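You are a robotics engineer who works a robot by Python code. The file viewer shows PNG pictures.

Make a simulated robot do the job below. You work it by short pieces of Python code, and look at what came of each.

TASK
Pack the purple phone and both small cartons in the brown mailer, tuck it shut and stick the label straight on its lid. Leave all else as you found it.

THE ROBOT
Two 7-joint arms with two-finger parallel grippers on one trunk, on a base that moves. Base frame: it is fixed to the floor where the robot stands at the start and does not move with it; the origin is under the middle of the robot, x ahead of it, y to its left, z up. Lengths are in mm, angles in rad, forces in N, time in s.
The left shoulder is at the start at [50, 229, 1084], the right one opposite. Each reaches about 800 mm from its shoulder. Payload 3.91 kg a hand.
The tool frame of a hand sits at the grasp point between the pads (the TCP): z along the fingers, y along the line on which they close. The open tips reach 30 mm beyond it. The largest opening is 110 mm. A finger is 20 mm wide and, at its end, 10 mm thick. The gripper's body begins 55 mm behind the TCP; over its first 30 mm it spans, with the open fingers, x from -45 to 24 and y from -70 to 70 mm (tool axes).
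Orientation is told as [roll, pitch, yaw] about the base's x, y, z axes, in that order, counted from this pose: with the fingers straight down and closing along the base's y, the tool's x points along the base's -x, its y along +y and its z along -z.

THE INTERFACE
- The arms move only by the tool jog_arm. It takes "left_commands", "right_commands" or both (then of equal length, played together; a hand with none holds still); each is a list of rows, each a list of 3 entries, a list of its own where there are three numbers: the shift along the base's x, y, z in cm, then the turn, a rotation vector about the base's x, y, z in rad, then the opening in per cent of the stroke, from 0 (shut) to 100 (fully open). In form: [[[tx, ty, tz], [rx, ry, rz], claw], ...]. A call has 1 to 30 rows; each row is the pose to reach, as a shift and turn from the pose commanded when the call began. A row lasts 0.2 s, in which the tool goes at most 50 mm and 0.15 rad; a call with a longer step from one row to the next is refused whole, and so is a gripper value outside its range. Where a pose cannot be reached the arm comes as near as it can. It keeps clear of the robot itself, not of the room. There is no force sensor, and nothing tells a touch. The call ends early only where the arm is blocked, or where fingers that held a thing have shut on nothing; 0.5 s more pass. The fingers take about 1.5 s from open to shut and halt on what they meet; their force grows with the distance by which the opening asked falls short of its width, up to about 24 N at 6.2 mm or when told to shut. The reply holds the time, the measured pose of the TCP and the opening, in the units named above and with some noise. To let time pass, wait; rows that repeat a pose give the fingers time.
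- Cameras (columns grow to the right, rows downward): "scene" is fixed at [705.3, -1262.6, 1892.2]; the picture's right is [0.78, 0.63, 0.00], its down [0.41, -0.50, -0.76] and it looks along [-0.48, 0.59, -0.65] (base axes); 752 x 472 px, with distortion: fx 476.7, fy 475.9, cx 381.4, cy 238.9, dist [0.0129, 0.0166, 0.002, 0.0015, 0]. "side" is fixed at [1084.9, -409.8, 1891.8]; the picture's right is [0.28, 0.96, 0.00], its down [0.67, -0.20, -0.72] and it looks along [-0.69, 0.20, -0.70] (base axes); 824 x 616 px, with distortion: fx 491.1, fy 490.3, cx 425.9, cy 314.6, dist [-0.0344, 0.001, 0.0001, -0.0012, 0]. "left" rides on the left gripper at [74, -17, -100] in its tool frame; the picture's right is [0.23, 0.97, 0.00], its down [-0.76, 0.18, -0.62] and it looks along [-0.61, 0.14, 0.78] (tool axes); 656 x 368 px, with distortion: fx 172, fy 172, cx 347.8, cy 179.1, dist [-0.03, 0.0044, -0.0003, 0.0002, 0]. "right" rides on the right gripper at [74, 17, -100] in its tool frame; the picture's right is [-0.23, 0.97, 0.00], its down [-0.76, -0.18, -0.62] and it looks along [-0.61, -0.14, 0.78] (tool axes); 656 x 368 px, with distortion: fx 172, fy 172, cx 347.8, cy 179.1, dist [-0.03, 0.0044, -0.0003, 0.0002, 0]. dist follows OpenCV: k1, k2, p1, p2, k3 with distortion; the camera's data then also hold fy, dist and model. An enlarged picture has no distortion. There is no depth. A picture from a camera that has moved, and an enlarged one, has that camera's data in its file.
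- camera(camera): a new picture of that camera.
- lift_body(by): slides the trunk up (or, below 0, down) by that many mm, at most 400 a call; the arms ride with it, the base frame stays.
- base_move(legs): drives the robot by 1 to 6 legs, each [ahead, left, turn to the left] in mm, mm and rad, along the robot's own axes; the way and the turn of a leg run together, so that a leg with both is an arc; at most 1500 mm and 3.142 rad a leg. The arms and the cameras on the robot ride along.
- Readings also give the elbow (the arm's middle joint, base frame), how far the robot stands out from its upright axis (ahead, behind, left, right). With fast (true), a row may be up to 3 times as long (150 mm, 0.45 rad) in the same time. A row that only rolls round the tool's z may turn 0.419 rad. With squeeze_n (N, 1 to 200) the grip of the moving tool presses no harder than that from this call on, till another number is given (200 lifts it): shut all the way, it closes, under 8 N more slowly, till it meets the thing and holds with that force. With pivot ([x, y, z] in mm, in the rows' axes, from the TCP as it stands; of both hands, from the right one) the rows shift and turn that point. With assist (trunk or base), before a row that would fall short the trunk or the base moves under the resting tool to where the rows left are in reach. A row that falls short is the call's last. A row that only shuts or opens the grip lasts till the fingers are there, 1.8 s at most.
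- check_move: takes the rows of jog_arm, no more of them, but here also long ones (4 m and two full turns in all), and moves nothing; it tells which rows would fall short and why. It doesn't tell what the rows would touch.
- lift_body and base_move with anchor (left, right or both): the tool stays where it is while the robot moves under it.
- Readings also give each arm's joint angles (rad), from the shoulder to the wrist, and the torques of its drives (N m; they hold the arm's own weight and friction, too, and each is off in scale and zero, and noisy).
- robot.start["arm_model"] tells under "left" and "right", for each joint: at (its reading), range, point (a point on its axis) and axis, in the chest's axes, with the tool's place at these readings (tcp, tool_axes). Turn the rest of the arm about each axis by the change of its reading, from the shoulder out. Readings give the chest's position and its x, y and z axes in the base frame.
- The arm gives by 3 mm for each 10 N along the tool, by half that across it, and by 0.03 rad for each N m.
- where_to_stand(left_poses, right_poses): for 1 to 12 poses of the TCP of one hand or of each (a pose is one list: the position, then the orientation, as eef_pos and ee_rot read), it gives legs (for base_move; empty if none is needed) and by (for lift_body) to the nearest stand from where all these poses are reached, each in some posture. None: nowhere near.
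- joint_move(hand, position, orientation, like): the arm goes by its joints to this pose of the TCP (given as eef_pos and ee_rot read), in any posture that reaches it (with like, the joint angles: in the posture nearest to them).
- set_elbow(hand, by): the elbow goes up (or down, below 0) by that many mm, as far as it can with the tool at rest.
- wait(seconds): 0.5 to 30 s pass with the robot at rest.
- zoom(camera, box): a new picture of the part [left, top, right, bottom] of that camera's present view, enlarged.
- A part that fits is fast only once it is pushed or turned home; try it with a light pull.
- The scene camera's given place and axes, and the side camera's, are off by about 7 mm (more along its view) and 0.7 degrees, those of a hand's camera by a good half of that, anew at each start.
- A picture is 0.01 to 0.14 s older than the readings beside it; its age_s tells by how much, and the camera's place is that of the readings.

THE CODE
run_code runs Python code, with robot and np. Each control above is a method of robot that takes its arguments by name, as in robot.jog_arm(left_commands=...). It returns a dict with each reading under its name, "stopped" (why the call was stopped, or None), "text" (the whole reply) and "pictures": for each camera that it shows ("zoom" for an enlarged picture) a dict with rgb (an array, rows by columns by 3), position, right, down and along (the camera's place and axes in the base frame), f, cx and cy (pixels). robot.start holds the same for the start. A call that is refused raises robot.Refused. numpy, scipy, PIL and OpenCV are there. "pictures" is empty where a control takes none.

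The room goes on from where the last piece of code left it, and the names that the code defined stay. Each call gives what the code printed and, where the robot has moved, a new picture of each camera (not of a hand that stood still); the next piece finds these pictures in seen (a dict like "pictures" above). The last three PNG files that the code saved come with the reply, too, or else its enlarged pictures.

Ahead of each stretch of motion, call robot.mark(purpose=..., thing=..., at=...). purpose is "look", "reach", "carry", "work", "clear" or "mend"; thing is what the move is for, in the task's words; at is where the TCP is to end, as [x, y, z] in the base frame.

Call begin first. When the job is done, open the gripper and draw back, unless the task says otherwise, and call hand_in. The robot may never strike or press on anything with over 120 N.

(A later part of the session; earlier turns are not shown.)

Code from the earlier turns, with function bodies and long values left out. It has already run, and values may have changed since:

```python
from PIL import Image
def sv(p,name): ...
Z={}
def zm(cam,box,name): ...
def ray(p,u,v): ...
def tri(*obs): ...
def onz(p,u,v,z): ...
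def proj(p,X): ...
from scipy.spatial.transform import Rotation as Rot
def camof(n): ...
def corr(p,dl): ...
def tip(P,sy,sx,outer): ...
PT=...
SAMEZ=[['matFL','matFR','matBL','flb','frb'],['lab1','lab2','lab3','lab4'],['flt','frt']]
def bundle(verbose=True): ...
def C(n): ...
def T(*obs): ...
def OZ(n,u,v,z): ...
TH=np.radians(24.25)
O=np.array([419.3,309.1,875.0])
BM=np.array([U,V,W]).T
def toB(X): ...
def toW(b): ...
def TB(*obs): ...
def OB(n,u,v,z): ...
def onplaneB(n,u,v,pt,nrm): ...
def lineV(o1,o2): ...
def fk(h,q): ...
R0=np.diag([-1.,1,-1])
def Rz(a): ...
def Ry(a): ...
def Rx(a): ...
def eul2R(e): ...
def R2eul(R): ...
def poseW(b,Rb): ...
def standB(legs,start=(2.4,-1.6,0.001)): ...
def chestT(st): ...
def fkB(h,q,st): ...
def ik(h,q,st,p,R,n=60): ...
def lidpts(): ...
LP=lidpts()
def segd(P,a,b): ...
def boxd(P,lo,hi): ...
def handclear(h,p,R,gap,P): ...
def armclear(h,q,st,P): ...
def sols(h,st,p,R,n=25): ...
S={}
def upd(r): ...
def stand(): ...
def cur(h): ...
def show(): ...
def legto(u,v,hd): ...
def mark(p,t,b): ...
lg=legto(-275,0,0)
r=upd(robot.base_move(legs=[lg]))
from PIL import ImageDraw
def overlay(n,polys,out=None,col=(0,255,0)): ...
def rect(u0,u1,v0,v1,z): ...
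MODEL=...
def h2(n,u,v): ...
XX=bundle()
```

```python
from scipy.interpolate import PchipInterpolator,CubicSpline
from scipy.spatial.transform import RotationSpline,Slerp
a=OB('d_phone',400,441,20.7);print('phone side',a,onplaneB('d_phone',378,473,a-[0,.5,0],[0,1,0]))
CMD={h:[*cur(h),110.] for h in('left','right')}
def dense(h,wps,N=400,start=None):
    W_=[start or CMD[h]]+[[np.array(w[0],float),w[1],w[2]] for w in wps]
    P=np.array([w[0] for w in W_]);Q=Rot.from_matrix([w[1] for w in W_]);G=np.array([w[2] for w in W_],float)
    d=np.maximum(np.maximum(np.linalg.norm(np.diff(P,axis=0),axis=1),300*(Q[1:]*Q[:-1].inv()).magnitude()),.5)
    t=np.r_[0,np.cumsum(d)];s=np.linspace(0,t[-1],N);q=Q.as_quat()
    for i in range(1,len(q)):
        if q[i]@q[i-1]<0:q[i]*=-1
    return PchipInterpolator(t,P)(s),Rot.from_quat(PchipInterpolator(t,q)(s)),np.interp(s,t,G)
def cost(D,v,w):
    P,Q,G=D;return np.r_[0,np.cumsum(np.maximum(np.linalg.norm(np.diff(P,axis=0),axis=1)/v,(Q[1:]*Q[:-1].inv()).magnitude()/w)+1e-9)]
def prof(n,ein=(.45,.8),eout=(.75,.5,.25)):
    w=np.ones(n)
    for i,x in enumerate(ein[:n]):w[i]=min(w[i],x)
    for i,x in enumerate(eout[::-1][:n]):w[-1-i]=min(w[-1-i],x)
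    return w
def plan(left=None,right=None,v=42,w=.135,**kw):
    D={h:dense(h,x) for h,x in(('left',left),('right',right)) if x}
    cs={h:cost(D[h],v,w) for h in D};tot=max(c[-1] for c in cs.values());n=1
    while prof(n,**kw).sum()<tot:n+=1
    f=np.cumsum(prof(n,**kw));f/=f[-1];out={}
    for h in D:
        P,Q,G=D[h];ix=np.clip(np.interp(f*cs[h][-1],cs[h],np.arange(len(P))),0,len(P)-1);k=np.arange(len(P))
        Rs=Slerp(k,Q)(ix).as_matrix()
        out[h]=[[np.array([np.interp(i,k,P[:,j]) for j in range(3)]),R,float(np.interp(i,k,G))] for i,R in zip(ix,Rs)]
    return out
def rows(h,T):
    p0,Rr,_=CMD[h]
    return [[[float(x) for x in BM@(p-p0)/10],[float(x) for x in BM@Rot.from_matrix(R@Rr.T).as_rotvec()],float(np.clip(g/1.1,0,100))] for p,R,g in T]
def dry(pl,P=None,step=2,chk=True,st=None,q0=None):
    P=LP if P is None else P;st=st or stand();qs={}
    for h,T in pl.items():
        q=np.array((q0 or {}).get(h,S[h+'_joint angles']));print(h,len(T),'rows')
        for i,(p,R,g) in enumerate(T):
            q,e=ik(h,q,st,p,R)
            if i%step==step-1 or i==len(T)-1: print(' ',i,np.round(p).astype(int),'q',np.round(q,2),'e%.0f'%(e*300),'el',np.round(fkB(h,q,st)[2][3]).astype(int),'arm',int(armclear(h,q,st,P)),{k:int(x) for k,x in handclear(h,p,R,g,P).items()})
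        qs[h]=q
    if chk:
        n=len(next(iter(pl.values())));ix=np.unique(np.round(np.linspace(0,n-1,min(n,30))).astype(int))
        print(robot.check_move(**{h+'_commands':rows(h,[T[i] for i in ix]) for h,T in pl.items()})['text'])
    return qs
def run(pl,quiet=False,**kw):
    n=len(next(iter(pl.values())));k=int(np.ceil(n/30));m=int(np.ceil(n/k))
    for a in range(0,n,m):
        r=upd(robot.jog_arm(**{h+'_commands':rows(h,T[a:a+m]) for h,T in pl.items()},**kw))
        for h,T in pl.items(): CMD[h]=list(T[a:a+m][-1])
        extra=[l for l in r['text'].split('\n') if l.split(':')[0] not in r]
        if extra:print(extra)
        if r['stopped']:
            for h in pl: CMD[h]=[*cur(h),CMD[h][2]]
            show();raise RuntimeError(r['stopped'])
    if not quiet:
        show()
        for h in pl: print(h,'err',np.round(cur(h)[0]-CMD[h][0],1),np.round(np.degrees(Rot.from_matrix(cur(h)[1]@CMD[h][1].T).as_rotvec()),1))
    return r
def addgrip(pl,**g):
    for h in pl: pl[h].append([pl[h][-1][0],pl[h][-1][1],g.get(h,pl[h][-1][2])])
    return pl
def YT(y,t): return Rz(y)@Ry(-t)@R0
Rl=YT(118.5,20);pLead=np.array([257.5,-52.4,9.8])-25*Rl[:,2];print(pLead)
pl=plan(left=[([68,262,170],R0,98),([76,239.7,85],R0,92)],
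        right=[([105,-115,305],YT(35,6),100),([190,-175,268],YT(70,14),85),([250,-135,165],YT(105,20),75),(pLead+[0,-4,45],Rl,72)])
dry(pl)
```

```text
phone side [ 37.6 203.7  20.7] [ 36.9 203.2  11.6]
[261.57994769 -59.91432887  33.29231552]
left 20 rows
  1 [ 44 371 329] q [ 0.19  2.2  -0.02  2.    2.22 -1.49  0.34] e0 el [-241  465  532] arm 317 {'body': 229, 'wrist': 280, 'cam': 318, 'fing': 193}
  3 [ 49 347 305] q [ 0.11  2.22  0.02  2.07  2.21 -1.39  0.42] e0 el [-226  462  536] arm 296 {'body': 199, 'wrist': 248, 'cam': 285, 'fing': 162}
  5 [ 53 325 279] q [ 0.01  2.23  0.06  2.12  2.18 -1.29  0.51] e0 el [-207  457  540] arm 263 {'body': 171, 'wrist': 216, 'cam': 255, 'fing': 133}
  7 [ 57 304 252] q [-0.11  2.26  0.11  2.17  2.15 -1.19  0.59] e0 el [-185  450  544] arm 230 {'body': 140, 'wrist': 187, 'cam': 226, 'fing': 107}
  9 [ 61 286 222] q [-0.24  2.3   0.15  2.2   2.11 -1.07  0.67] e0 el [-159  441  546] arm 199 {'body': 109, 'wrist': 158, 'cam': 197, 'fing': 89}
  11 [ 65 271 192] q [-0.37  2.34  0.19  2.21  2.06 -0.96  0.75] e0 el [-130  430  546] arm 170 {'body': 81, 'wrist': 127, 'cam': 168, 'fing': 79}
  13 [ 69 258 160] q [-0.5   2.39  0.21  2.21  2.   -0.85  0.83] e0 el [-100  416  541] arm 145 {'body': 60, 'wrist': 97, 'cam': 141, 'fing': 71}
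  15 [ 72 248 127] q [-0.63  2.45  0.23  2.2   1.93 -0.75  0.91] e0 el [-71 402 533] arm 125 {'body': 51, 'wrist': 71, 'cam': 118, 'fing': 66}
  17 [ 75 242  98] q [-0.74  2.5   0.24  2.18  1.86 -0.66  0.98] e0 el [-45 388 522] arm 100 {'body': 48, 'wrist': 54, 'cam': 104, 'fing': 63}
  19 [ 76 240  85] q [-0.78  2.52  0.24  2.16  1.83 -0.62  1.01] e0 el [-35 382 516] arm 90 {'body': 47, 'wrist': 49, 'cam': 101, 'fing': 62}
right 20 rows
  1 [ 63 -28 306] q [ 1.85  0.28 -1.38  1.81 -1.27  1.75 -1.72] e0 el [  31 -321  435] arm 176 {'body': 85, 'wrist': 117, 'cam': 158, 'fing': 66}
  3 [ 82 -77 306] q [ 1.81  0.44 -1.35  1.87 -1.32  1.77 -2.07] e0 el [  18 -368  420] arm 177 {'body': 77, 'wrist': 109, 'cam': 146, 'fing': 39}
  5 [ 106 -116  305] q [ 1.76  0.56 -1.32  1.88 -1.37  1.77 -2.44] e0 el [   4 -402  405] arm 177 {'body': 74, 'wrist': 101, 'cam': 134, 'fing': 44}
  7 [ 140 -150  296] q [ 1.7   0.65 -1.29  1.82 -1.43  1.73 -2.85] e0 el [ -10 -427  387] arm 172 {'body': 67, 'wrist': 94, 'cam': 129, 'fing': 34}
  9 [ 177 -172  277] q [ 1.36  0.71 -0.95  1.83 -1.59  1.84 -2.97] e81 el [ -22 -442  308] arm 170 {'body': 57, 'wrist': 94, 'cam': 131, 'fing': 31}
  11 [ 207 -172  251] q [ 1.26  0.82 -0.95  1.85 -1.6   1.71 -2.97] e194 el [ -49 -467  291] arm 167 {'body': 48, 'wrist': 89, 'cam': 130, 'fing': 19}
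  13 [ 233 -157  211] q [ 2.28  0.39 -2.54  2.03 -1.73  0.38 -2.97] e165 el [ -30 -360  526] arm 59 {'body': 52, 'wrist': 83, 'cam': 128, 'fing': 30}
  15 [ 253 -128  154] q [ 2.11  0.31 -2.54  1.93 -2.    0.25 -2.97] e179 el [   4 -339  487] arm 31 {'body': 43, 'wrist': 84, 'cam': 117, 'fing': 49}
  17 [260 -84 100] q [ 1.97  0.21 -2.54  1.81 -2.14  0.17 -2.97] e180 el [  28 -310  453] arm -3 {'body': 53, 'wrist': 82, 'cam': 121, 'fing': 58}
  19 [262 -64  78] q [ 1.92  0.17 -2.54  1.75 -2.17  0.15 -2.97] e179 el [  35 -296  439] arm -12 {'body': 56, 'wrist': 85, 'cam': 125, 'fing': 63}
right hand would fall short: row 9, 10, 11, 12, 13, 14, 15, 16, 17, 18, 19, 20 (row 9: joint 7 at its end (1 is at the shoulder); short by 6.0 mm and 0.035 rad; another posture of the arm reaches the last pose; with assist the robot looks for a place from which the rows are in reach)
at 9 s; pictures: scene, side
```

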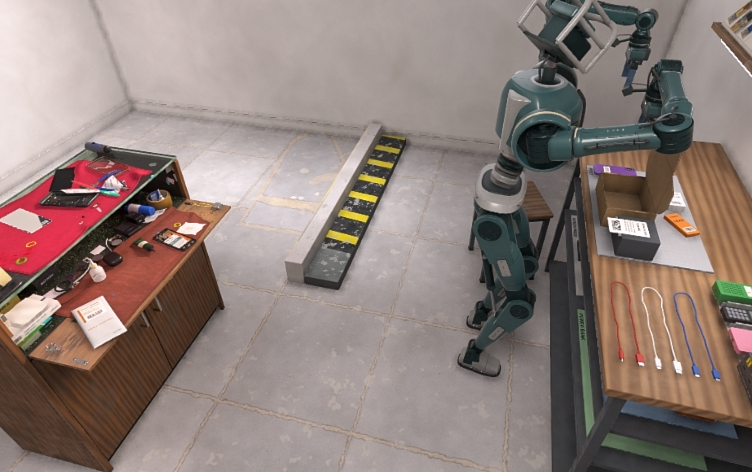

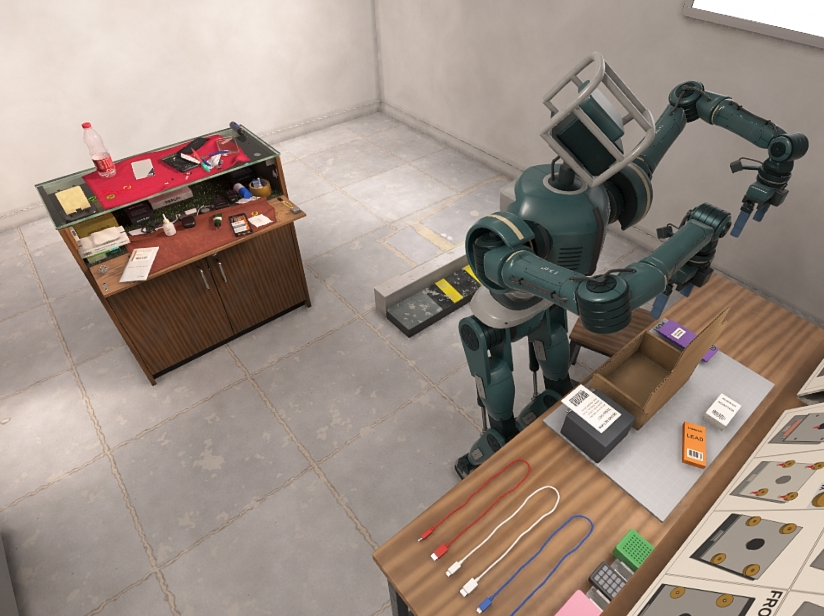

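```python
Rl=YT(-61.5,-22);pLead=np.array([257.5,-52.4,10])-25*Rl[:,2];print(pLead)
pl=plan(left=[([68,262,170],R0,98),([76,239.7,85],R0,92)],
        right=[([95,-120,305],YT(-18,-6),100),([185,-200,275],YT(-38,-14),85),([250,-150,175],YT(-55,-21),75),(pLead+[0,-4,45],Rl,72)])
dry({'right':pl['right']});
```

```text
[261.96867044 -60.63026712  33.17959636]
right 15 rows
  1 [ 63 -45 306] q [ 1.85  0.33 -1.4   1.81 -1.21  1.76 -1.52] e0 el [  27 -337  434] arm 175 {'body': 81, 'wrist': 113, 'cam': 155, 'fing': 66}
  3 [  95 -121  305] q [ 1.82  0.54 -1.41  1.78 -1.19  1.8  -1.55] e0 el [   4 -396  419] arm 172 {'body': 66, 'wrist': 97, 'cam': 133, 'fing': 24}
  5 [ 149 -182  291] q [ 1.77  0.63 -1.44  1.58 -1.21  1.83 -1.63] e0 el [  -9 -422  402] arm 178 {'body': 64, 'wrist': 105, 'cam': 116, 'fing': 24}
  7 [ 210 -193  252] q [ 1.68  0.56 -1.48  1.28 -1.23  1.77 -1.63] e0 el [   8 -402  381] arm 177 {'body': 97, 'wrist': 114, 'cam': 89, 'fing': 53}
  9 [ 247 -158  187] q [ 1.57  0.43 -1.5   1.08 -1.24  1.63 -1.58] e0 el [  29 -366  349] arm 141 {'body': 67, 'wrist': 103, 'cam': 77, 'fing': 45}
  11 [ 259 -109  122] q [ 1.46  0.3  -1.53  0.97 -1.28  1.48 -1.5 ] e0 el [  40 -329  317] arm 95 {'body': 55, 'wrist': 88, 'cam': 89, 'fing': 57}
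  13 [262 -72  85] q [ 1.41  0.19 -1.55  0.87 -1.3   1.41 -1.48] e0 el [  45 -296  298] arm 58 {'body': 57, 'wrist': 87, 'cam': 93, 'fing': 62}
  14 [262 -65  78] q [ 1.39  0.17 -1.56  0.85 -1.31  1.4  -1.48] e0 el [  46 -289  294] arm 50 {'body': 57, 'wrist': 87, 'cam': 93, 'fing': 63}
every row is in reach
at 9 s; pictures: scene, side
```

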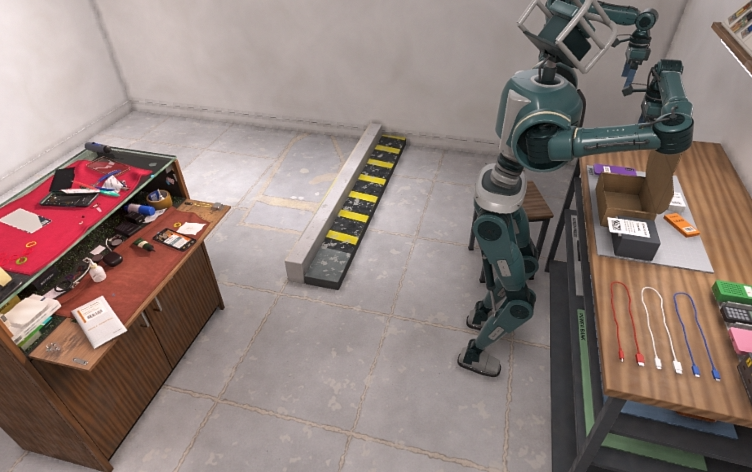

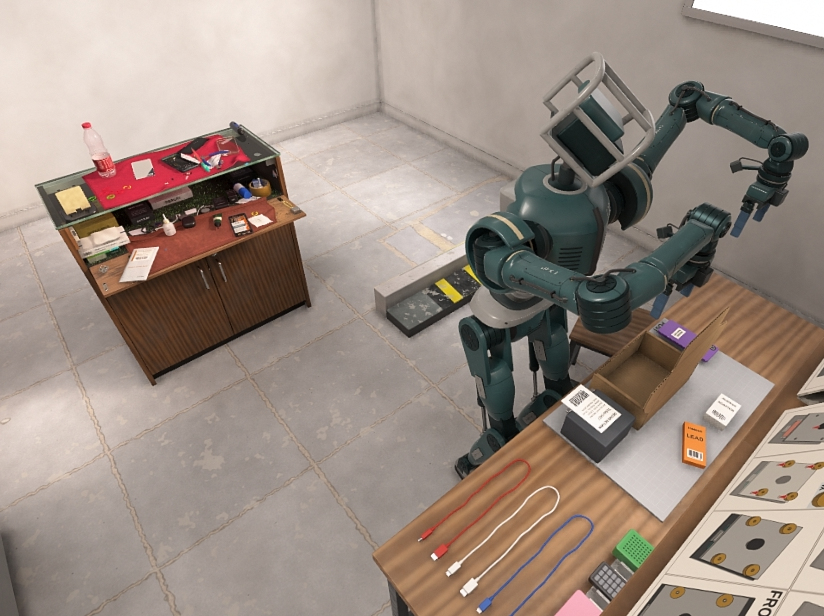

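```python
pl=plan(left=[([68,262,170],R0,98),([76,239.7,85],R0,92)],
        right=[([90,-125,308],YT(-18,-6),95),([185,-205,280],YT(-38,-14),80),([248,-160,195],YT(-55,-21),72),([260,-110,130],Rl,72)])
mark('reach','purple phone',[76,239.7,42.5])
run(pl)
print(armclear('right',S['right_joint angles'],stand(),LP))
PH=rect(1.5,151,203.7,275.7,20.7)
LEAD=[[210.5,-15.7,14.6],[251.9,7.8,14.6],[304.6,-89.1,14.6],[263,-112.5,14.6],[210.5,-15.7,14.6]]
AD=[[229.8,125,25.5],[281.4,126,25.5],[283.4,38.3,25.5],[232.5,37.2,25.5],[229.8,125,25.5]]
MODEL=[MODEL[0],MODEL[1],PH,MODEL[3],LEAD,AD]
zm('left',[150,0,530,220],'l2');overlay('l2',MODEL)
zm('right',[150,0,530,220],'r2');overlay('r2',MODEL)
```

```text
t 12.0 stopped None stand [-296.6  -11.8   -2.5  348.6]
left [ 76.1 238.7  84.9] z [ 0.  0. -1.] x [-1.    -0.003  0.   ] gap 91.9 elbow [-45.4 416.4 483.5] 
   q [-0.85, 2.37, 0.372, 2.162, 1.712, -0.787, 1.066] tq [14.23, 4.34, 4.84, -0.24, 0.11, -0.17, 0.12]
right [ 259.4 -110.5  128.1] z [-0.176  0.328 -0.928] x [-0.441  0.816  0.373] gap 71.6 elbow [  40.6 -333.5  326.7] 
   q [1.497, 0.316, -1.587, 0.988, -1.225, 1.456, -1.473] tq [23.23, -0.6, 7.28, -0.51, 0.59, 0.06, -0.13]
left err [ 0.1 -1.  -0.1] [0.  0.  0.2]
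right err [-0.6 -0.5 -1.9] [-0.1 -0.1 -0.1]
99.18978297201494
at 12 s; pictures: scene, right, left, side, l2.png, r2.png
```

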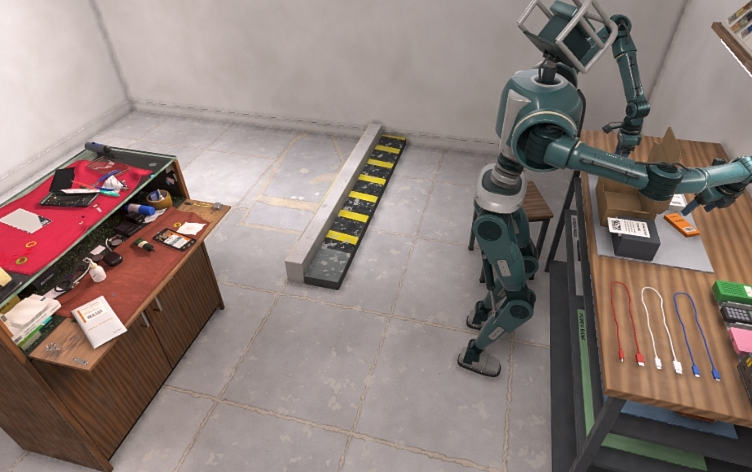

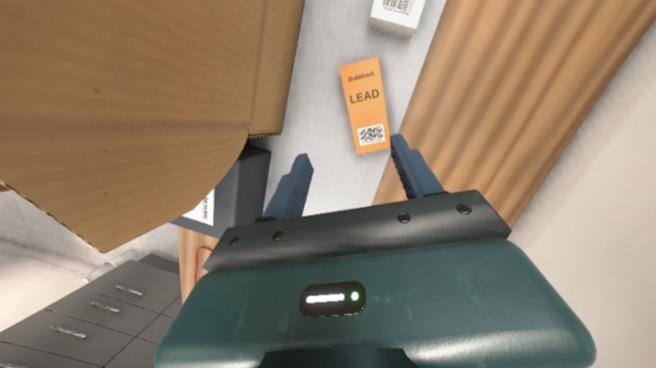

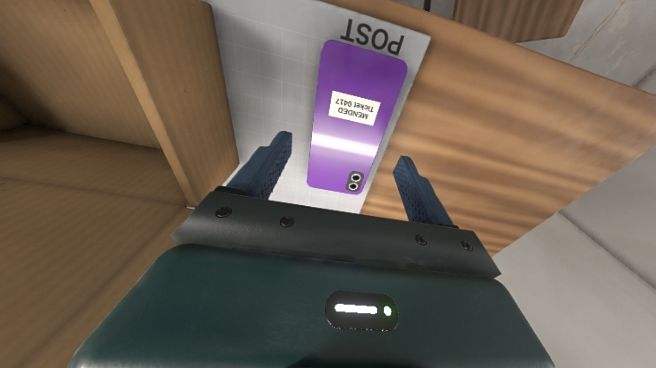

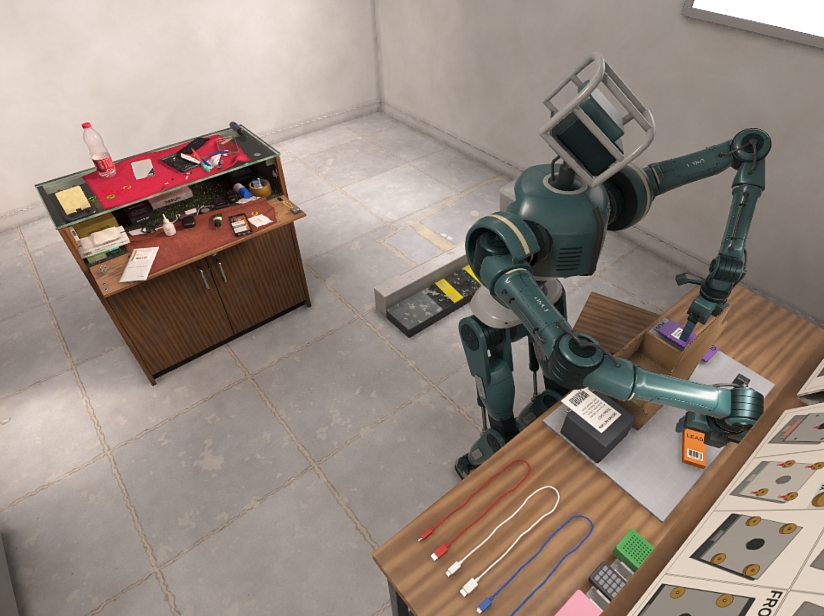

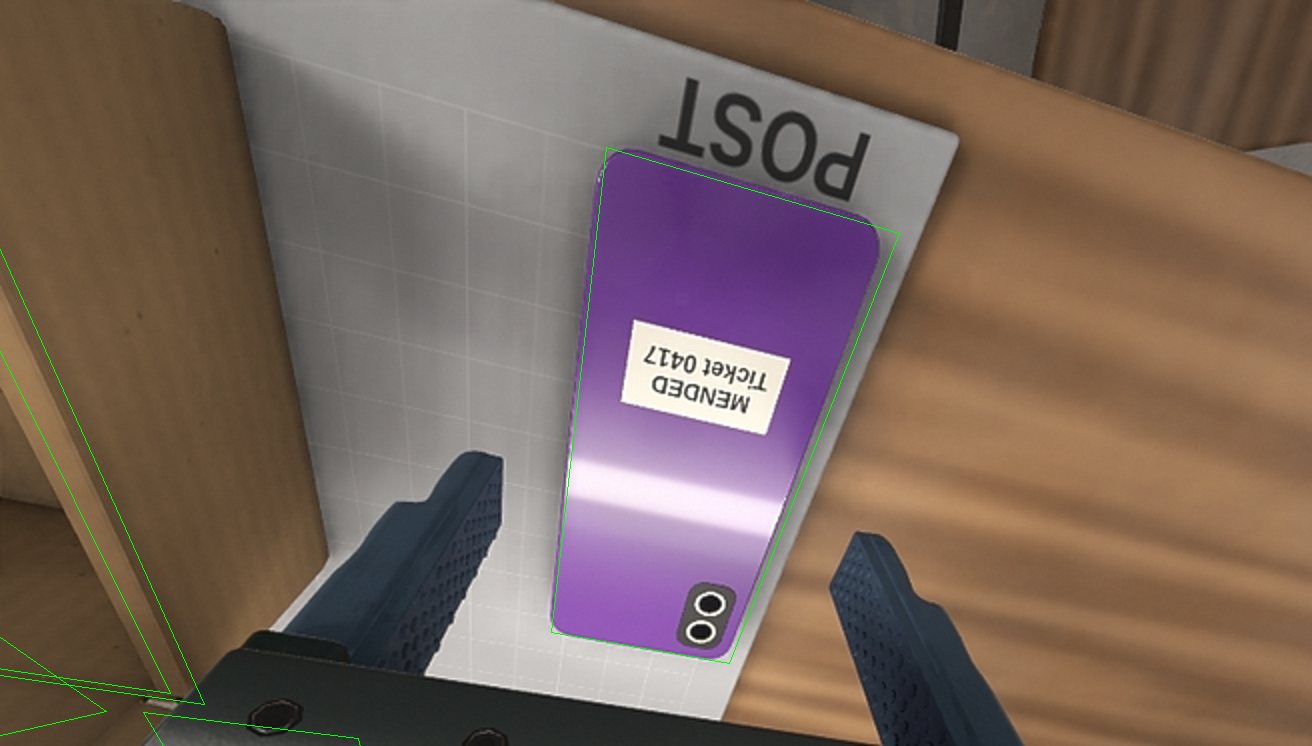

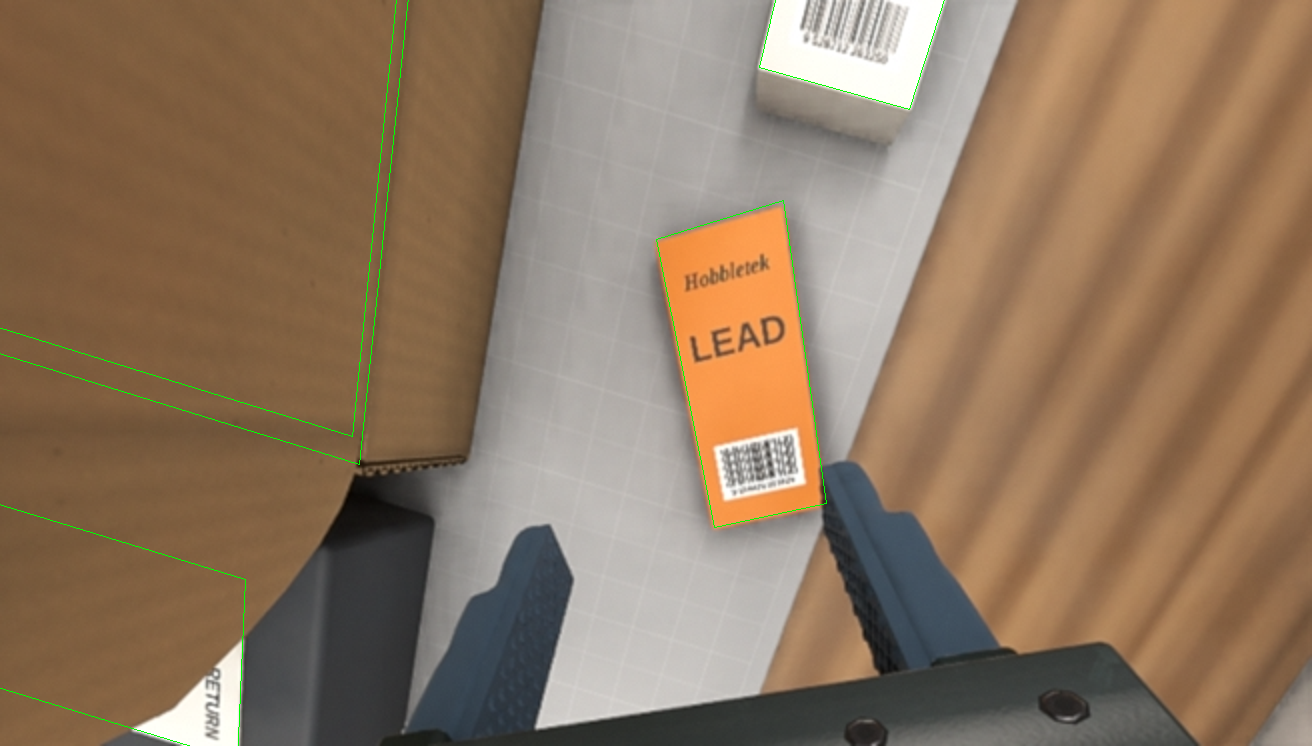

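```python
pl=plan(left=[([76,239.7,42.7],R0,86)],right=[(pLead+[.5,-3,42],Rl,68),(pLead+[.5,.5,1.9],Rl,64)],v=30)
dry({'right':pl['right']},chk=False)
addgrip(pl,left=0,right=0)
mark('reach','purple phone and small orange carton',[76,239.7,42.7])
run(pl,squeeze_n=15)
```

```text
right 7 rows
  1 [261 -86 112] q [ 1.47  0.24 -1.6   0.93 -1.24  1.43 -1.47] e0 el [  45 -312  318] arm 79 {'body': 56, 'wrist': 87, 'cam': 93, 'fing': 60}
  3 [262 -63  71] q [ 1.41  0.16 -1.61  0.83 -1.26  1.37 -1.5 ] e0 el [  47 -285  297] arm 47 {'body': 57, 'wrist': 87, 'cam': 94, 'fing': 67}
  5 [262 -60  41] q [ 1.36  0.12 -1.63  0.77 -1.27  1.33 -1.54] e0 el [  45 -275  281] arm 26 {'body': 57, 'wrist': 87, 'cam': 94, 'fing': 74}
  6 [262 -60  35] q [ 1.35  0.12 -1.63  0.75 -1.27  1.33 -1.56] e0 el [  44 -272  278] arm 21 {'body': 57, 'wrist': 87, 'cam': 94, 'fing': 75}
t 14.8 stopped None stand [-296.6  -11.8   -2.5  348.6]
left [ 73.6 239.1  43. ] z [-0.     0.002 -1.   ] x [-1.    -0.001  0.   ] gap 71.6 elbow [-23.4 407.3 462.6] 
   q [-0.986, 2.412, 0.361, 2.115, 1.597, -0.693, 1.148] tq [14.48, 3.14, 4.39, 0.01, 0.12, -0.13, 0.12]
right [264.1 -60.7  34.4] z [-0.18   0.332 -0.926] x [-0.444  0.813  0.377] gap 47.0 elbow [  43.4 -273.7  276.3] 
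   q [1.342, 0.115, -1.618, 0.744, -1.278, 1.332, -1.56] tq [22.9, -1.14, 5.35, -0.46, 0.53, 0.11, -0.11]
left err [-2.4 -0.6  0.3] [0.1 0.  0. ]
right err [ 1.6 -0.6 -0.7] [0.2 0.  0.1]
at 15 s; pictures: scene, right, left, side
```

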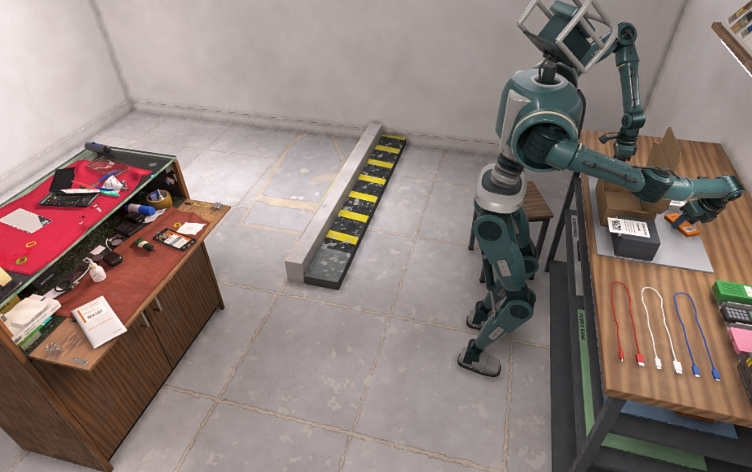

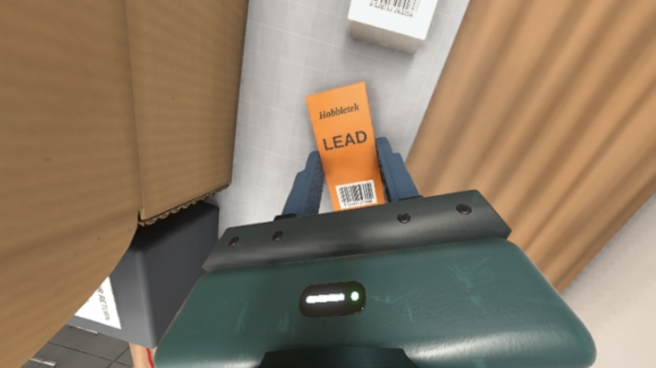

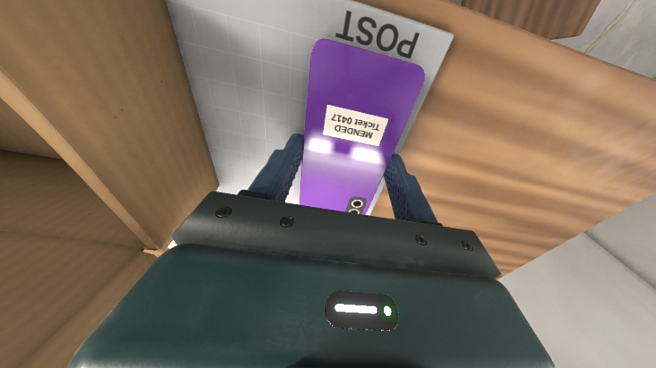

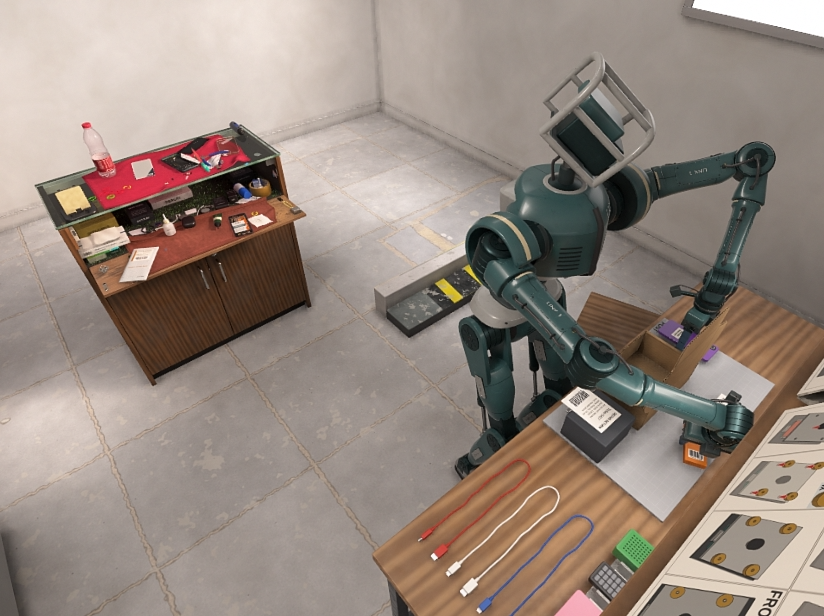

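```python
HELD={}
def hold(h,c,Ro,half):
    p,R=cur(h);HELD[h]=(R.T@(np.array(c)-p),R.T@Ro,np.array(half))
def objclear(h,T,P=None):
    P=LP if P is None else P;c,Ro,hf=HELD[h]
    return [int(boxd((P-(p+R@c))@(R@Ro),-hf,hf).min()) for p,R,g in T]
hold('left',[76.2,239.1,16.2],np.eye(3),[75,36,4.6]);hold('right',[257.5,-52.4,7.3],Rz(-61.5),[55.2,24,7.3])
pl=plan(left=[([70,238,92],YT(-8,0),0),([50,200,145],YT(-45,0),0),([58,110,152],YT(-80,0),0),([72,18,135],YT(-90,0),0),([74,2.5,90],YT(-90,0),0),([74,2.5,50],YT(-90,0),0)])
dry(pl);print(objclear('left',pl['left']))
```

```text
left 18 rows
  1 [ 70 238  90] q [-0.82  2.36  0.37  2.19  1.71 -0.8   0.95] e0 el [-49 420 488] arm 96 {'body': 50, 'wrist': 54, 'cam': 107, 'fing': 83}
  3 [ 60 229 123] q [-0.73  2.34  0.4   2.25  1.77 -0.88  0.7 ] e0 el [-67 426 501] arm 116 {'body': 55, 'wrist': 67, 'cam': 121, 'fing': 90}
  5 [ 52 212 140] q [-0.7   2.35  0.47  2.29  1.8  -0.92  0.49] e0 el [-69 422 508] arm 112 {'body': 54, 'wrist': 75, 'cam': 127, 'fing': 83}
  7 [ 50 189 147] q [-0.74  2.4   0.55  2.29  1.83 -0.94  0.3 ] e0 el [-57 410 511] arm 100 {'body': 47, 'wrist': 73, 'cam': 120, 'fing': 68}
  9 [ 53 158 150] q [-0.8   2.48  0.65  2.27  1.85 -0.94  0.12] e0 el [-37 387 513] arm 83 {'body': 28, 'wrist': 60, 'cam': 107, 'fing': 50}
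  11 [ 59 105 152] q [-1.02  2.54  0.94  2.19  1.8  -1.09  0.02] e0 el [  1 368 477] arm 67 {'body': 24, 'wrist': 41, 'cam': 78, 'fing': 43}
  13 [ 71  28 140] q [-1.12  2.54  1.08  2.16  1.76 -1.1  -0.09] e56 el [ 13 366 455] arm 68 {'body': 15, 'wrist': 29, 'cam': 57, 'fing': 63}
  15 [74  2 80] q [-1.12  2.54  0.93  2.19  1.66 -0.92 -0.08] e98 el [ 13 367 452] arm 56 {'body': 12, 'wrist': 26, 'cam': 54, 'fing': 59}
  17 [74  2 50] q [-1.12  2.54  0.86  2.2   1.62 -0.85 -0.08] e112 el [ 13 368 451] arm 55 {'body': 12, 'wrist': 26, 'cam': 54, 'fing': 59}
left hand would fall short: row 13, 14, 15, 16, 17, 18 (row 13: joint 1, 2 at its end (1 is at the shoulder); short by 16.0 mm and 0.035 rad; another posture of the arm reaches the last pose; with assist the robot looks for a place from which the rows are in reach)
[88, 60, 41, 35, 33, 25, 18, 21, 25, 30, 36, 41, 38, 31, 31, 37, 39, 43]
at 15 s; pictures: scene, side
```

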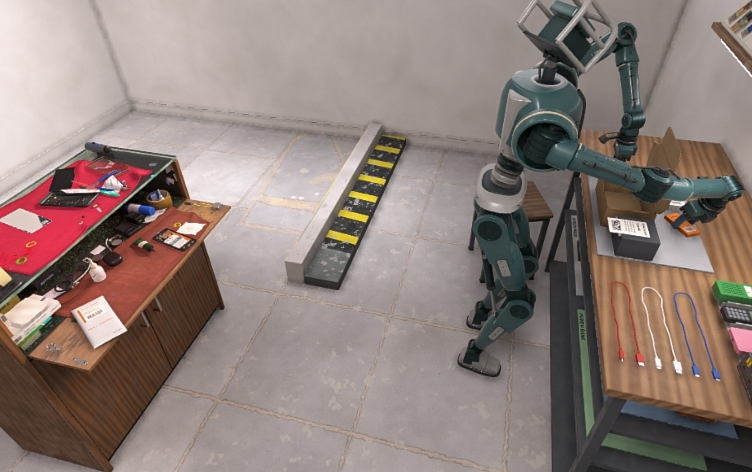

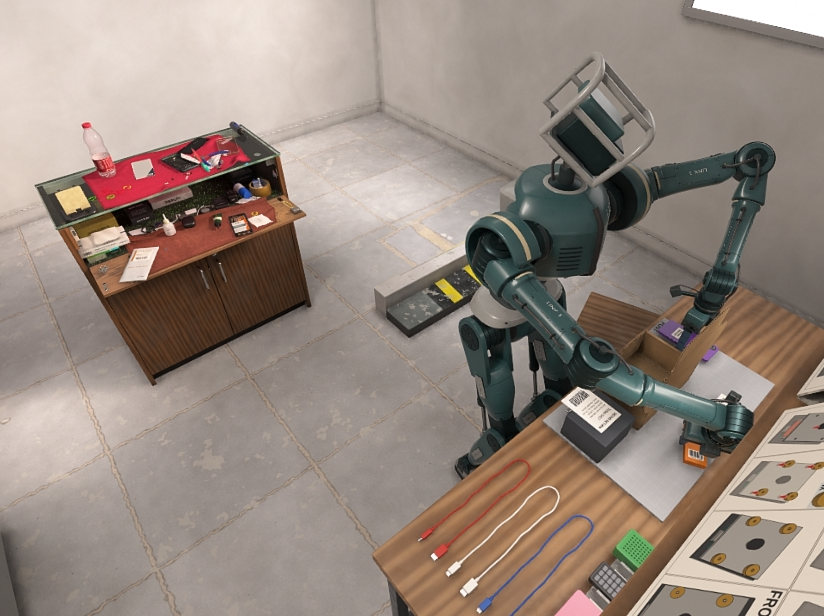

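```python
st=stand()
def body_clear(P):  # torso + head, rough, in box frame
    c,Rc=chestT(st);L=(np.atleast_2d(P)-c)@Rc
    return min((segd(L,np.array([0,0,-80.]),np.array([0,0,20.]))-150).min(),(segd(L,np.array([60,0,250.]),np.array([90,0,300.]))-150).min(),(segd(L,np.array([-60,0,-200.]),np.array([-60,0,-500.]))-130).min())
def jpath(h,qa,qb,n=30):
    T=[];ac=[]
    for t in np.linspace(0,1,n):
        q=qa+(qb-qa)*t;p,R,pts,_=fkB(h,q,st);T.append([p,R,72]);ac.append(armclear(h,q,st,LP))
    return T,ac
res=[]
for pa,ya in [([70,240,130],0),([60,245,170],-10),([40,250,200],-20)]:
    qa=np.array(S['left_joint angles'])
    for t in np.linspace(0,1,8):qa,e=ik('left',qa,st,np.array([76,240,43])*(1-t)+t*np.array(pa),YT(ya*t,0))
    for pb,yb in [([55,10,150],-90),([40,60,170],-90),([30,120,180],-70),([30,200,180],-45)]:
        for qb in sols('left',st,pb,YT(yb,0),24):
            if qb[1]>1.5 or qb[5]>0:continue
            T,ac=jpath('left',qa,qb,16);P=np.array([t[0] for t in T])
            tilt=max(np.degrees(np.arccos(-t[1][2,2])) for t in T)
            cl=min(min(objclear('left',T)),min(min(handclear('left',p,R,g,LP).values()) for p,R,g in T),min(ac))
            res.append((round(np.linalg.norm(np.diff(P,axis=0),axis=1).sum()),int(tilt),int(cl),int(P[:,2].min()),int(P[:,2].max()),int(P[:,0].min()),int(P[:,0].max()),int(P[:,1].max()),pa,pb,np.round(qb,2).tolist(),int(fkB('left',qb,st)[2][3][2])))
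for r_ in sorted(res)[:45]:print(r_)
```

```text
code23:19: RuntimeWarning: invalid value encountered in arccos
  tilt=max(np.degrees(np.arccos(-t[1][2,2])) for t in T)
Traceback (most recent call last):
  File "code23", line 21, in <module>
    res.append((round(np.linalg.norm(np.diff(P,axis=0),axis=1).sum()),int(tilt),int(cl),int(P[:,2].min()),int(P[:,2].max()),int(P[:,0].min()),int(P[:,0].max()),int(P[:,1].max()),pa,pb,np.round(qb,2).tolist(),int(fkB('left',qb,st)[2][3][2])))
                                                                      ~~~^^^^^^
ValueError: cannot convert float NaN to integer
at 15 s; pictures: none, as the robot has not moved
```

```python
def tiltof(R): return np.degrees(np.arccos(np.clip(-R[2,2],-1,1)))
res=[]
GO=[(pb,yb,[q for q in sols('left',st,pb,YT(yb,0),30) if q[1]<1.5 and q[5]<0]) for pb,yb in [([55,10,150],-90),([40,60,170],-90),([30,120,180],-70),([30,200,180],-45)]]
for pa,ya in [([70,240,130],0),([60,245,170],-10),([40,250,200],-20)]:
    qa=np.array(S['left_joint angles'])
    for t in np.linspace(0,1,8):qa,e=ik('left',qa,st,np.array([76,240,43])*(1-t)+t*np.array(pa),YT(ya*t,0))
    for pb,yb,QB in GO:
        for qb in QB:
            T,ac=jpath('left',qa,qb,16);P=np.array([t[0] for t in T])
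            tilt=max(tiltof(t[1]) for t in T)
            cl=min(min(objclear('left',T)),min(min(handclear('left',p,R,g,LP).values()) for p,R,g in T),min(ac))
            res.append((round(np.linalg.norm(np.diff(P,axis=0),axis=1).sum()),int(tilt),int(cl),int(P[:,2].min()),int(P[:,2].max()),int(P[:,0].min()),int(P[:,0].max()),int(P[:,1].max()),pa,pb,np.round(qb,2).tolist(),int(fkB('left',qb,st)[2][3][2])))
for r_ in sorted(res)[:45]:print(r_)
del T
def T(*obs): return tri(*[(C(n),u,v) for n,u,v in obs])
```

```text
(192, 8, 37, 167, 203, 10, 39, 308, [40, 250, 200], [30, 200, 180], [0.96, 1.0, -0.8, 2.37, 1.51, -1.96, 0.49], 256)
(192, 8, 37, 167, 203, 10, 39, 308, [40, 250, 200], [30, 200, 180], [0.97, 1.0, -0.81, 2.37, 1.51, -1.95, 0.49], 259)
(192, 8, 38, 167, 203, 10, 39, 308, [40, 250, 200], [30, 200, 180], [0.99, 1.01, -0.83, 2.37, 1.52, -1.94, 0.49], 261)
(193, 7, 37, 166, 203, 10, 39, 308, [40, 250, 200], [30, 200, 180], [0.94, 0.99, -0.78, 2.37, 1.5, -1.98, 0.49], 252)
(193, 7, 37, 166, 203, 10, 39, 308, [40, 250, 200], [30, 200, 180], [0.94, 0.99, -0.78, 2.37, 1.5, -1.98, 0.49], 252)
(193, 7, 37, 166, 203, 10, 39, 308, [40, 250, 200], [30, 200, 180], [0.95, 0.99, -0.78, 2.37, 1.51, -1.97, 0.49], 253)
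(193, 7, 38, 166, 203, 10, 39, 308, [40, 250, 200], [30, 200, 180], [0.94, 0.99, -0.78, 2.37, 1.5, -1.98, 0.49], 252)
(193, 8, 37, 166, 203, 10, 39, 308, [40, 250, 200], [30, 200, 180], [0.95, 0.99, -0.79, 2.37, 1.51, -1.97, 0.49], 254)
(193, 11, 37, 169, 205, 13, 39, 310, [40, 250, 200], [30, 200, 180], [1.33, 1.11, -1.22, 2.37, 1.59, -1.74, 0.5], 318)
(193, 12, 37, 169, 205, 14, 39, 310, [40, 250, 200], [30, 200, 180], [1.44, 1.13, -1.34, 2.37, 1.61, -1.69, 0.49], 333)
(210, 22, 37, 171, 206, 20, 39, 307, [40, 250, 200], [30, 200, 180], [2.1, 1.09, -2.07, 2.37, 1.73, -1.39, 0.46], 421)
(215, 23, 38, 172, 206, 21, 39, 306, [40, 250, 200], [30, 200, 180], [2.16, 1.07, -2.13, 2.37, 1.74, -1.36, 0.46], 430)
(224, 8, 26, 158, 182, 14, 59, 319, [60, 245, 170], [30, 200, 180], [0.94, 0.99, -0.78, 2.37, 1.5, -1.98, 0.49], 252)
(224, 8, 26, 158, 182, 14, 59, 319, [60, 245, 170], [30, 200, 180], [0.94, 0.99, -0.78, 2.37, 1.5, -1.98, 0.49], 252)
(224, 8, 26, 158, 182, 14, 59, 319, [60, 245, 170], [30, 200, 180], [0.94, 0.99, -0.78, 2.37, 1.5, -1.98, 0.49], 252)
(224, 8, 26, 158, 182, 14, 59, 319, [60, 245, 170], [30, 200, 180], [0.95, 0.99, -0.79, 2.37, 1.51, -1.97, 0.49], 254)
(224, 8, 26, 158, 182, 14, 59, 319, [60, 245, 170], [30, 200, 180], [0.95, 0.99, -0.78, 2.37, 1.51, -1.97, 0.49], 253)
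(224, 8, 26, 158, 182, 14, 59, 319, [60, 245, 170], [30, 200, 180], [0.96, 1.0, -0.8, 2.37, 1.51, -1.96, 0.49], 256)
(224, 8, 26, 158, 182, 14, 59, 319, [60, 245, 170], [30, 200, 180], [0.97, 1.0, -0.81, 2.37, 1.51, -1.95, 0.49], 259)
(224, 8, 26, 159, 183, 14, 59, 320, [60, 245, 170], [30, 200, 180], [0.99, 1.01, -0.83, 2.37, 1.52, -1.94, 0.49], 261)
(229, 11, 26, 160, 185, 18, 59, 324, [60, 245, 170], [30, 200, 180], [1.33, 1.11, -1.22, 2.37, 1.59, -1.74, 0.5], 318)
(231, 12, 26, 160, 186, 19, 59, 325, [60, 245, 170], [30, 200, 180], [1.44, 1.13, -1.34, 2.37, 1.61, -1.69, 0.49], 333)
(235, 27, 37, 173, 205, 21, 39, 302, [40, 250, 200], [30, 200, 180], [2.31, 1.01, -2.31, 2.37, 1.78, -1.26, 0.44], 458)
(241, 25, 32, 171, 204, 27, 39, 296, [40, 250, 200], [30, 120, 180], [1.76, 0.82, -1.69, 2.31, 1.68, -1.5, 0.3], 389)
(255, 22, 26, 160, 187, 26, 59, 325, [60, 245, 170], [30, 200, 180], [2.1, 1.09, -2.07, 2.37, 1.73, -1.39, 0.46], 421)
(258, 7, 37, 130, 179, 16, 69, 330, [70, 240, 130], [30, 200, 180], [0.94, 0.99, -0.78, 2.37, 1.5, -1.98, 0.49], 252)
(258, 7, 37, 130, 179, 16, 69, 330, [70, 240, 130], [30, 200, 180], [0.94, 0.99, -0.78, 2.37, 1.5, -1.98, 0.49], 252)
(258, 8, 37, 130, 179, 16, 69, 330, [70, 240, 130], [30, 200, 180], [0.94, 0.99, -0.78, 2.37, 1.5, -1.98, 0.49], 252)
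(258, 8, 37, 130, 179, 16, 69, 330, [70, 240, 130], [30, 200, 180], [0.95, 0.99, -0.79, 2.37, 1.51, -1.97, 0.49], 254)
(258, 8, 37, 130, 180, 16, 69, 330, [70, 240, 130], [30, 200, 180], [0.95, 0.99, -0.78, 2.37, 1.51, -1.97, 0.49], 253)
(258, 8, 37, 130, 180, 16, 69, 330, [70, 240, 130], [30, 200, 180], [0.96, 1.0, -0.8, 2.37, 1.51, -1.96, 0.49], 256)
(258, 8, 37, 130, 180, 16, 69, 331, [70, 240, 130], [30, 200, 180], [0.97, 1.0, -0.81, 2.37, 1.51, -1.95, 0.49], 259)
(258, 8, 37, 130, 180, 16, 69, 331, [70, 240, 130], [30, 200, 180], [0.99, 1.01, -0.83, 2.37, 1.52, -1.94, 0.49], 261)
(260, 23, 26, 160, 186, 25, 59, 324, [60, 245, 170], [30, 200, 180], [2.16, 1.07, -2.13, 2.37, 1.74, -1.36, 0.46], 430)
(262, 15, 44, 154, 202, 16, 39, 302, [40, 250, 200], [30, 120, 180], [1.15, 0.73, -1.04, 2.31, 1.5, -1.95, 0.31], 259)
(262, 15, 45, 154, 202, 16, 39, 302, [40, 250, 200], [30, 120, 180], [1.15, 0.72, -1.03, 2.31, 1.49, -1.96, 0.31], 257)
(269, 11, 37, 130, 180, 20, 69, 337, [70, 240, 130], [30, 200, 180], [1.33, 1.11, -1.22, 2.37, 1.59, -1.74, 0.5], 318)
(272, 12, 37, 130, 180, 21, 69, 339, [70, 240, 130], [30, 200, 180], [1.44, 1.13, -1.34, 2.37, 1.61, -1.69, 0.49], 333)
(279, 27, 26, 161, 186, 24, 59, 321, [60, 245, 170], [30, 200, 180], [2.31, 1.01, -2.31, 2.37, 1.78, -1.26, 0.44], 458)
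(282, 25, 26, 157, 182, 28, 59, 312, [60, 245, 170], [30, 120, 180], [1.76, 0.82, -1.69, 2.31, 1.68, -1.5, 0.3], 389)
(291, 36, 22, 179, 204, 15, 40, 287, [40, 250, 200], [30, 120, 180], [2.22, 0.69, -2.18, 2.31, 1.85, -1.14, 0.23], 489)
(297, 15, 26, 142, 179, 21, 59, 315, [60, 245, 170], [30, 120, 180], [1.15, 0.73, -1.04, 2.31, 1.5, -1.95, 0.31], 259)
(298, 15, 26, 142, 180, 21, 59, 315, [60, 245, 170], [30, 120, 180], [1.15, 0.72, -1.03, 2.31, 1.49, -1.96, 0.31], 257)
(304, 22, 36, 130, 179, 27, 70, 343, [70, 240, 130], [30, 200, 180], [2.1, 1.09, -2.07, 2.37, 1.73, -1.39, 0.46], 421)
(309, 23, 35, 130, 179, 27, 70, 342, [70, 240, 130], [30, 200, 180], [2.16, 1.07, -2.13, 2.37, 1.74, -1.36, 0.46], 430)
at 15 s; pictures: none, as the robot has not moved
```

```python
st=stand()
plA=plan(left=[([72,241,95],YT(-2,0),0),([55,250,165],YT(-12,0),0)],
         right=[([262,-66,80],Rl,0),([252,-150,170],YT(-70,-22),0),([215,-225,225],YT(-85,-22),0)])
qs=dry(plA,step=3);print(objclear('left',plA['left']),objclear('right',plA['right']))
pb,Rb=np.array([32,165,172.]),YT(-55,0)
qb,e=ik('left',[1.5,1.0,-1.4,2.35,1.62,-1.65,0.4],st,pb,Rb);print(qb,e,fkB('left',qb,st)[2][3])
TT,ac=jpath('left',qs['left'],qb,10);print([(np.round(t[0]).tolist(),int(tiltof(t[1]))) for t in TT],objclear('left',TT))
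sav={h:list(CMD[h]) for h in CMD}
CMD['left']=[pb,Rb,0];CMD['right']=plA['right'][-1]
plB=plan(left=[([52,95,158],YT(-80,0),0),([72,18,135],YT(-90,0),0),([74,2.5,90],YT(-90,0),0),([74,2.5,35],YT(-90,0),0)])
dry(plB,chk=False,q0={'left':qb});print(objclear('left',plB['left']))
Rp_=YT(-180,-22);pLp=np.array([85,-34,12.2+7.3])-Rp_@HELD['right'][0];print(pLp)
plC=plan(right=[([135,-250,235],YT(-108,-22),0),([55,-180,205],YT(-145,-22),0),([58,-60,150],YT(-176,-22),0),(pLp+[-5,0,60],Rp_,0),(pLp,Rp_,0)])
dry(plC,chk=False,q0={'right':qs['right']});print(objclear('right',plC['right']))
CMD.update(sav)
```

```text
left 9 rows
  2 [ 73 241  84] q [-0.84  2.36  0.36  2.17  1.7  -0.78  1.05] e0 el [-46 419 485] arm 92 {'body': 51, 'wrist': 52, 'cam': 104, 'fing': 81}
  5 [ 63 245 139] q [-0.64  2.28  0.36  2.24  1.82 -0.93  0.86] e0 el [-87 438 504] arm 131 {'body': 61, 'wrist': 82, 'cam': 130, 'fing': 93}
  8 [ 55 250 165] q [-0.54  2.23  0.36  2.27  1.87 -1.02  0.74] e0 el [-110  450  508] arm 147 {'body': 75, 'wrist': 104, 'cam': 152, 'fing': 103}
right 9 rows
  2 [260 -89 118] q [ 1.48  0.27 -1.58  0.97 -1.24  1.42 -1.43] e0 el [  43 -319  320] arm 82 {'body': 54, 'wrist': 85, 'cam': 92, 'fing': 90}
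  5 [ 241 -180  195] q [ 1.6   0.59 -1.55  1.26 -1.2   1.48 -1.21] e0 el [   6 -409  357] arm 161 {'body': 66, 'wrist': 111, 'cam': 95, 'fing': 74}
  8 [ 215 -225  225] q [ 1.66  0.78 -1.54  1.45 -1.19  1.47 -1.03] e0 el [ -31 -456  370] arm 196 {'body': 101, 'wrist': 138, 'cam': 116, 'fing': 60}
every row is in reach
[90, 86, 71, 56, 42, 31, 28, 31, 32] [75, 61, 59, 58, 57, 51, 44, 38, 35]
[ 1.4857716   0.9948641  -1.42379009  2.34659041  1.59021995 -1.65726136
  0.43249525] 0.00085710457606993 [-40.85138751 455.66130819 335.77518652]
[([55.0, 250.0, 165.0], 0), ([49.0, 293.0, 176.0], 1), ([37.0, 315.0, 175.0], 3), ([28.0, 317.0, 167.0], 7), ([23.0, 301.0, 158.0], 11), ([23.0, 273.0, 151.0], 14), ([25.0, 239.0, 150.0], 16), ([27.0, 206.0, 154.0], 14), ([29.0, 180.0, 161.0], 8), ([32.0, 165.0, 172.0], 0)] [32, 76, 103, 106, 90, 68, 58, 40, 39, 42]
left 10 rows
  1 [ 37 148 170] q [ 1.48  0.92 -1.43  2.31  1.58 -1.66  0.3 ] e0 el [-24 441 334] arm 102 {'body': 46, 'wrist': 70, 'cam': 122, 'fing': 63}
  3 [ 52  95 158] q [ 1.47  0.72 -1.47  2.2   1.53 -1.65  0.12] e0 el [ 17 393 326] arm 76 {'body': 30, 'wrist': 48, 'cam': 83, 'fing': 50}
  5 [ 72  18 135] q [ 1.45  0.45 -1.52  1.99  1.47 -1.62  0.01] e0 el [ 54 318 314] arm 47 {'body': 14, 'wrist': 28, 'cam': 56, 'fing': 62}
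  7 [74  2 66] q [ 1.33  0.39 -1.62  1.9   1.32 -1.51 -0.  ] e0 el [ 53 302 279] arm 36 {'body': 12, 'wrist': 26, 'cam': 54, 'fing': 59}
  9 [74  2 35] q [ 1.28  0.38 -1.66  1.86  1.26 -1.46 -0.02] e0 el [ 50 300 264] arm 36 {'body': 12, 'wrist': 26, 'cam': 50, 'fing': 59}
[43, 45, 46, 47, 40, 31, 33, 38, 46, 53]
[ 74.64071923 -35.80877615  46.62982612]
right 17 rows
  1 [ 179 -241  232] q [ 1.69  0.93 -1.54  1.67 -1.22  1.41 -0.8 ] e0 el [ -68 -488  372] arm 203 {'body': 112, 'wrist': 141, 'cam': 118, 'fing': 51}
  3 [ 130 -250  235] q [ 1.73  1.11 -1.56  1.95 -1.29  1.34 -0.43] e0 el [-114 -518  373] arm 211 {'body': 122, 'wrist': 148, 'cam': 123, 'fing': 59}
  5 [  87 -230  227] q [ 1.76  1.18 -1.58  2.21 -1.43  1.27  0.03] e0 el [-135 -527  374] arm 202 {'body': 118, 'wrist': 143, 'cam': 111, 'fing': 61}
  7 [  57 -193  211] q [ 1.77  1.1  -1.62  2.39 -1.63  1.26  0.58] e0 el [-112 -516  379] arm 183 {'body': 106, 'wrist': 126, 'cam': 90, 'fing': 67}
  9 [  55 -147  193] q [ 1.75  0.86 -1.67  2.41 -1.81  1.33  1.12] e0 el [ -52 -474  385] arm 153 {'body': 87, 'wrist': 99, 'cam': 59, 'fing': 68}
  11 [ 57 -86 168] q [ 1.7   0.53 -1.7   2.31 -1.92  1.45  1.61] e0 el [  12 -395  381] arm 133 {'body': 78, 'wrist': 87, 'cam': 36, 'fing': 59}
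  13 [ 69 -36 108] q [ 1.57  0.29 -1.8   2.11 -2.06  1.47  1.84] e0 el [  42 -327  345] arm 100 {'body': 64, 'wrist': 75, 'cam': 24, 'fing': 58}
  15 [ 74 -36  57] q [ 1.48  0.28 -1.89  2.05 -2.19  1.4   1.85] e0 el [  42 -322  316] arm 96 {'body': 16, 'wrist': 46, 'cam': 19, 'fing': 50}
  16 [ 75 -36  47] q [ 1.46  0.27 -1.91  2.03 -2.22  1.39  1.86] e0 el [  41 -321  310] arm 96 {'body': 10, 'wrist': 36, 'cam': 19, 'fing': 46}
[26, 12, 11, 14, 15, 15, 19, 26, 26, 23, 23, 23, 22, 13, 22, 32, 37]
at 15 s; pictures: scene, side
```

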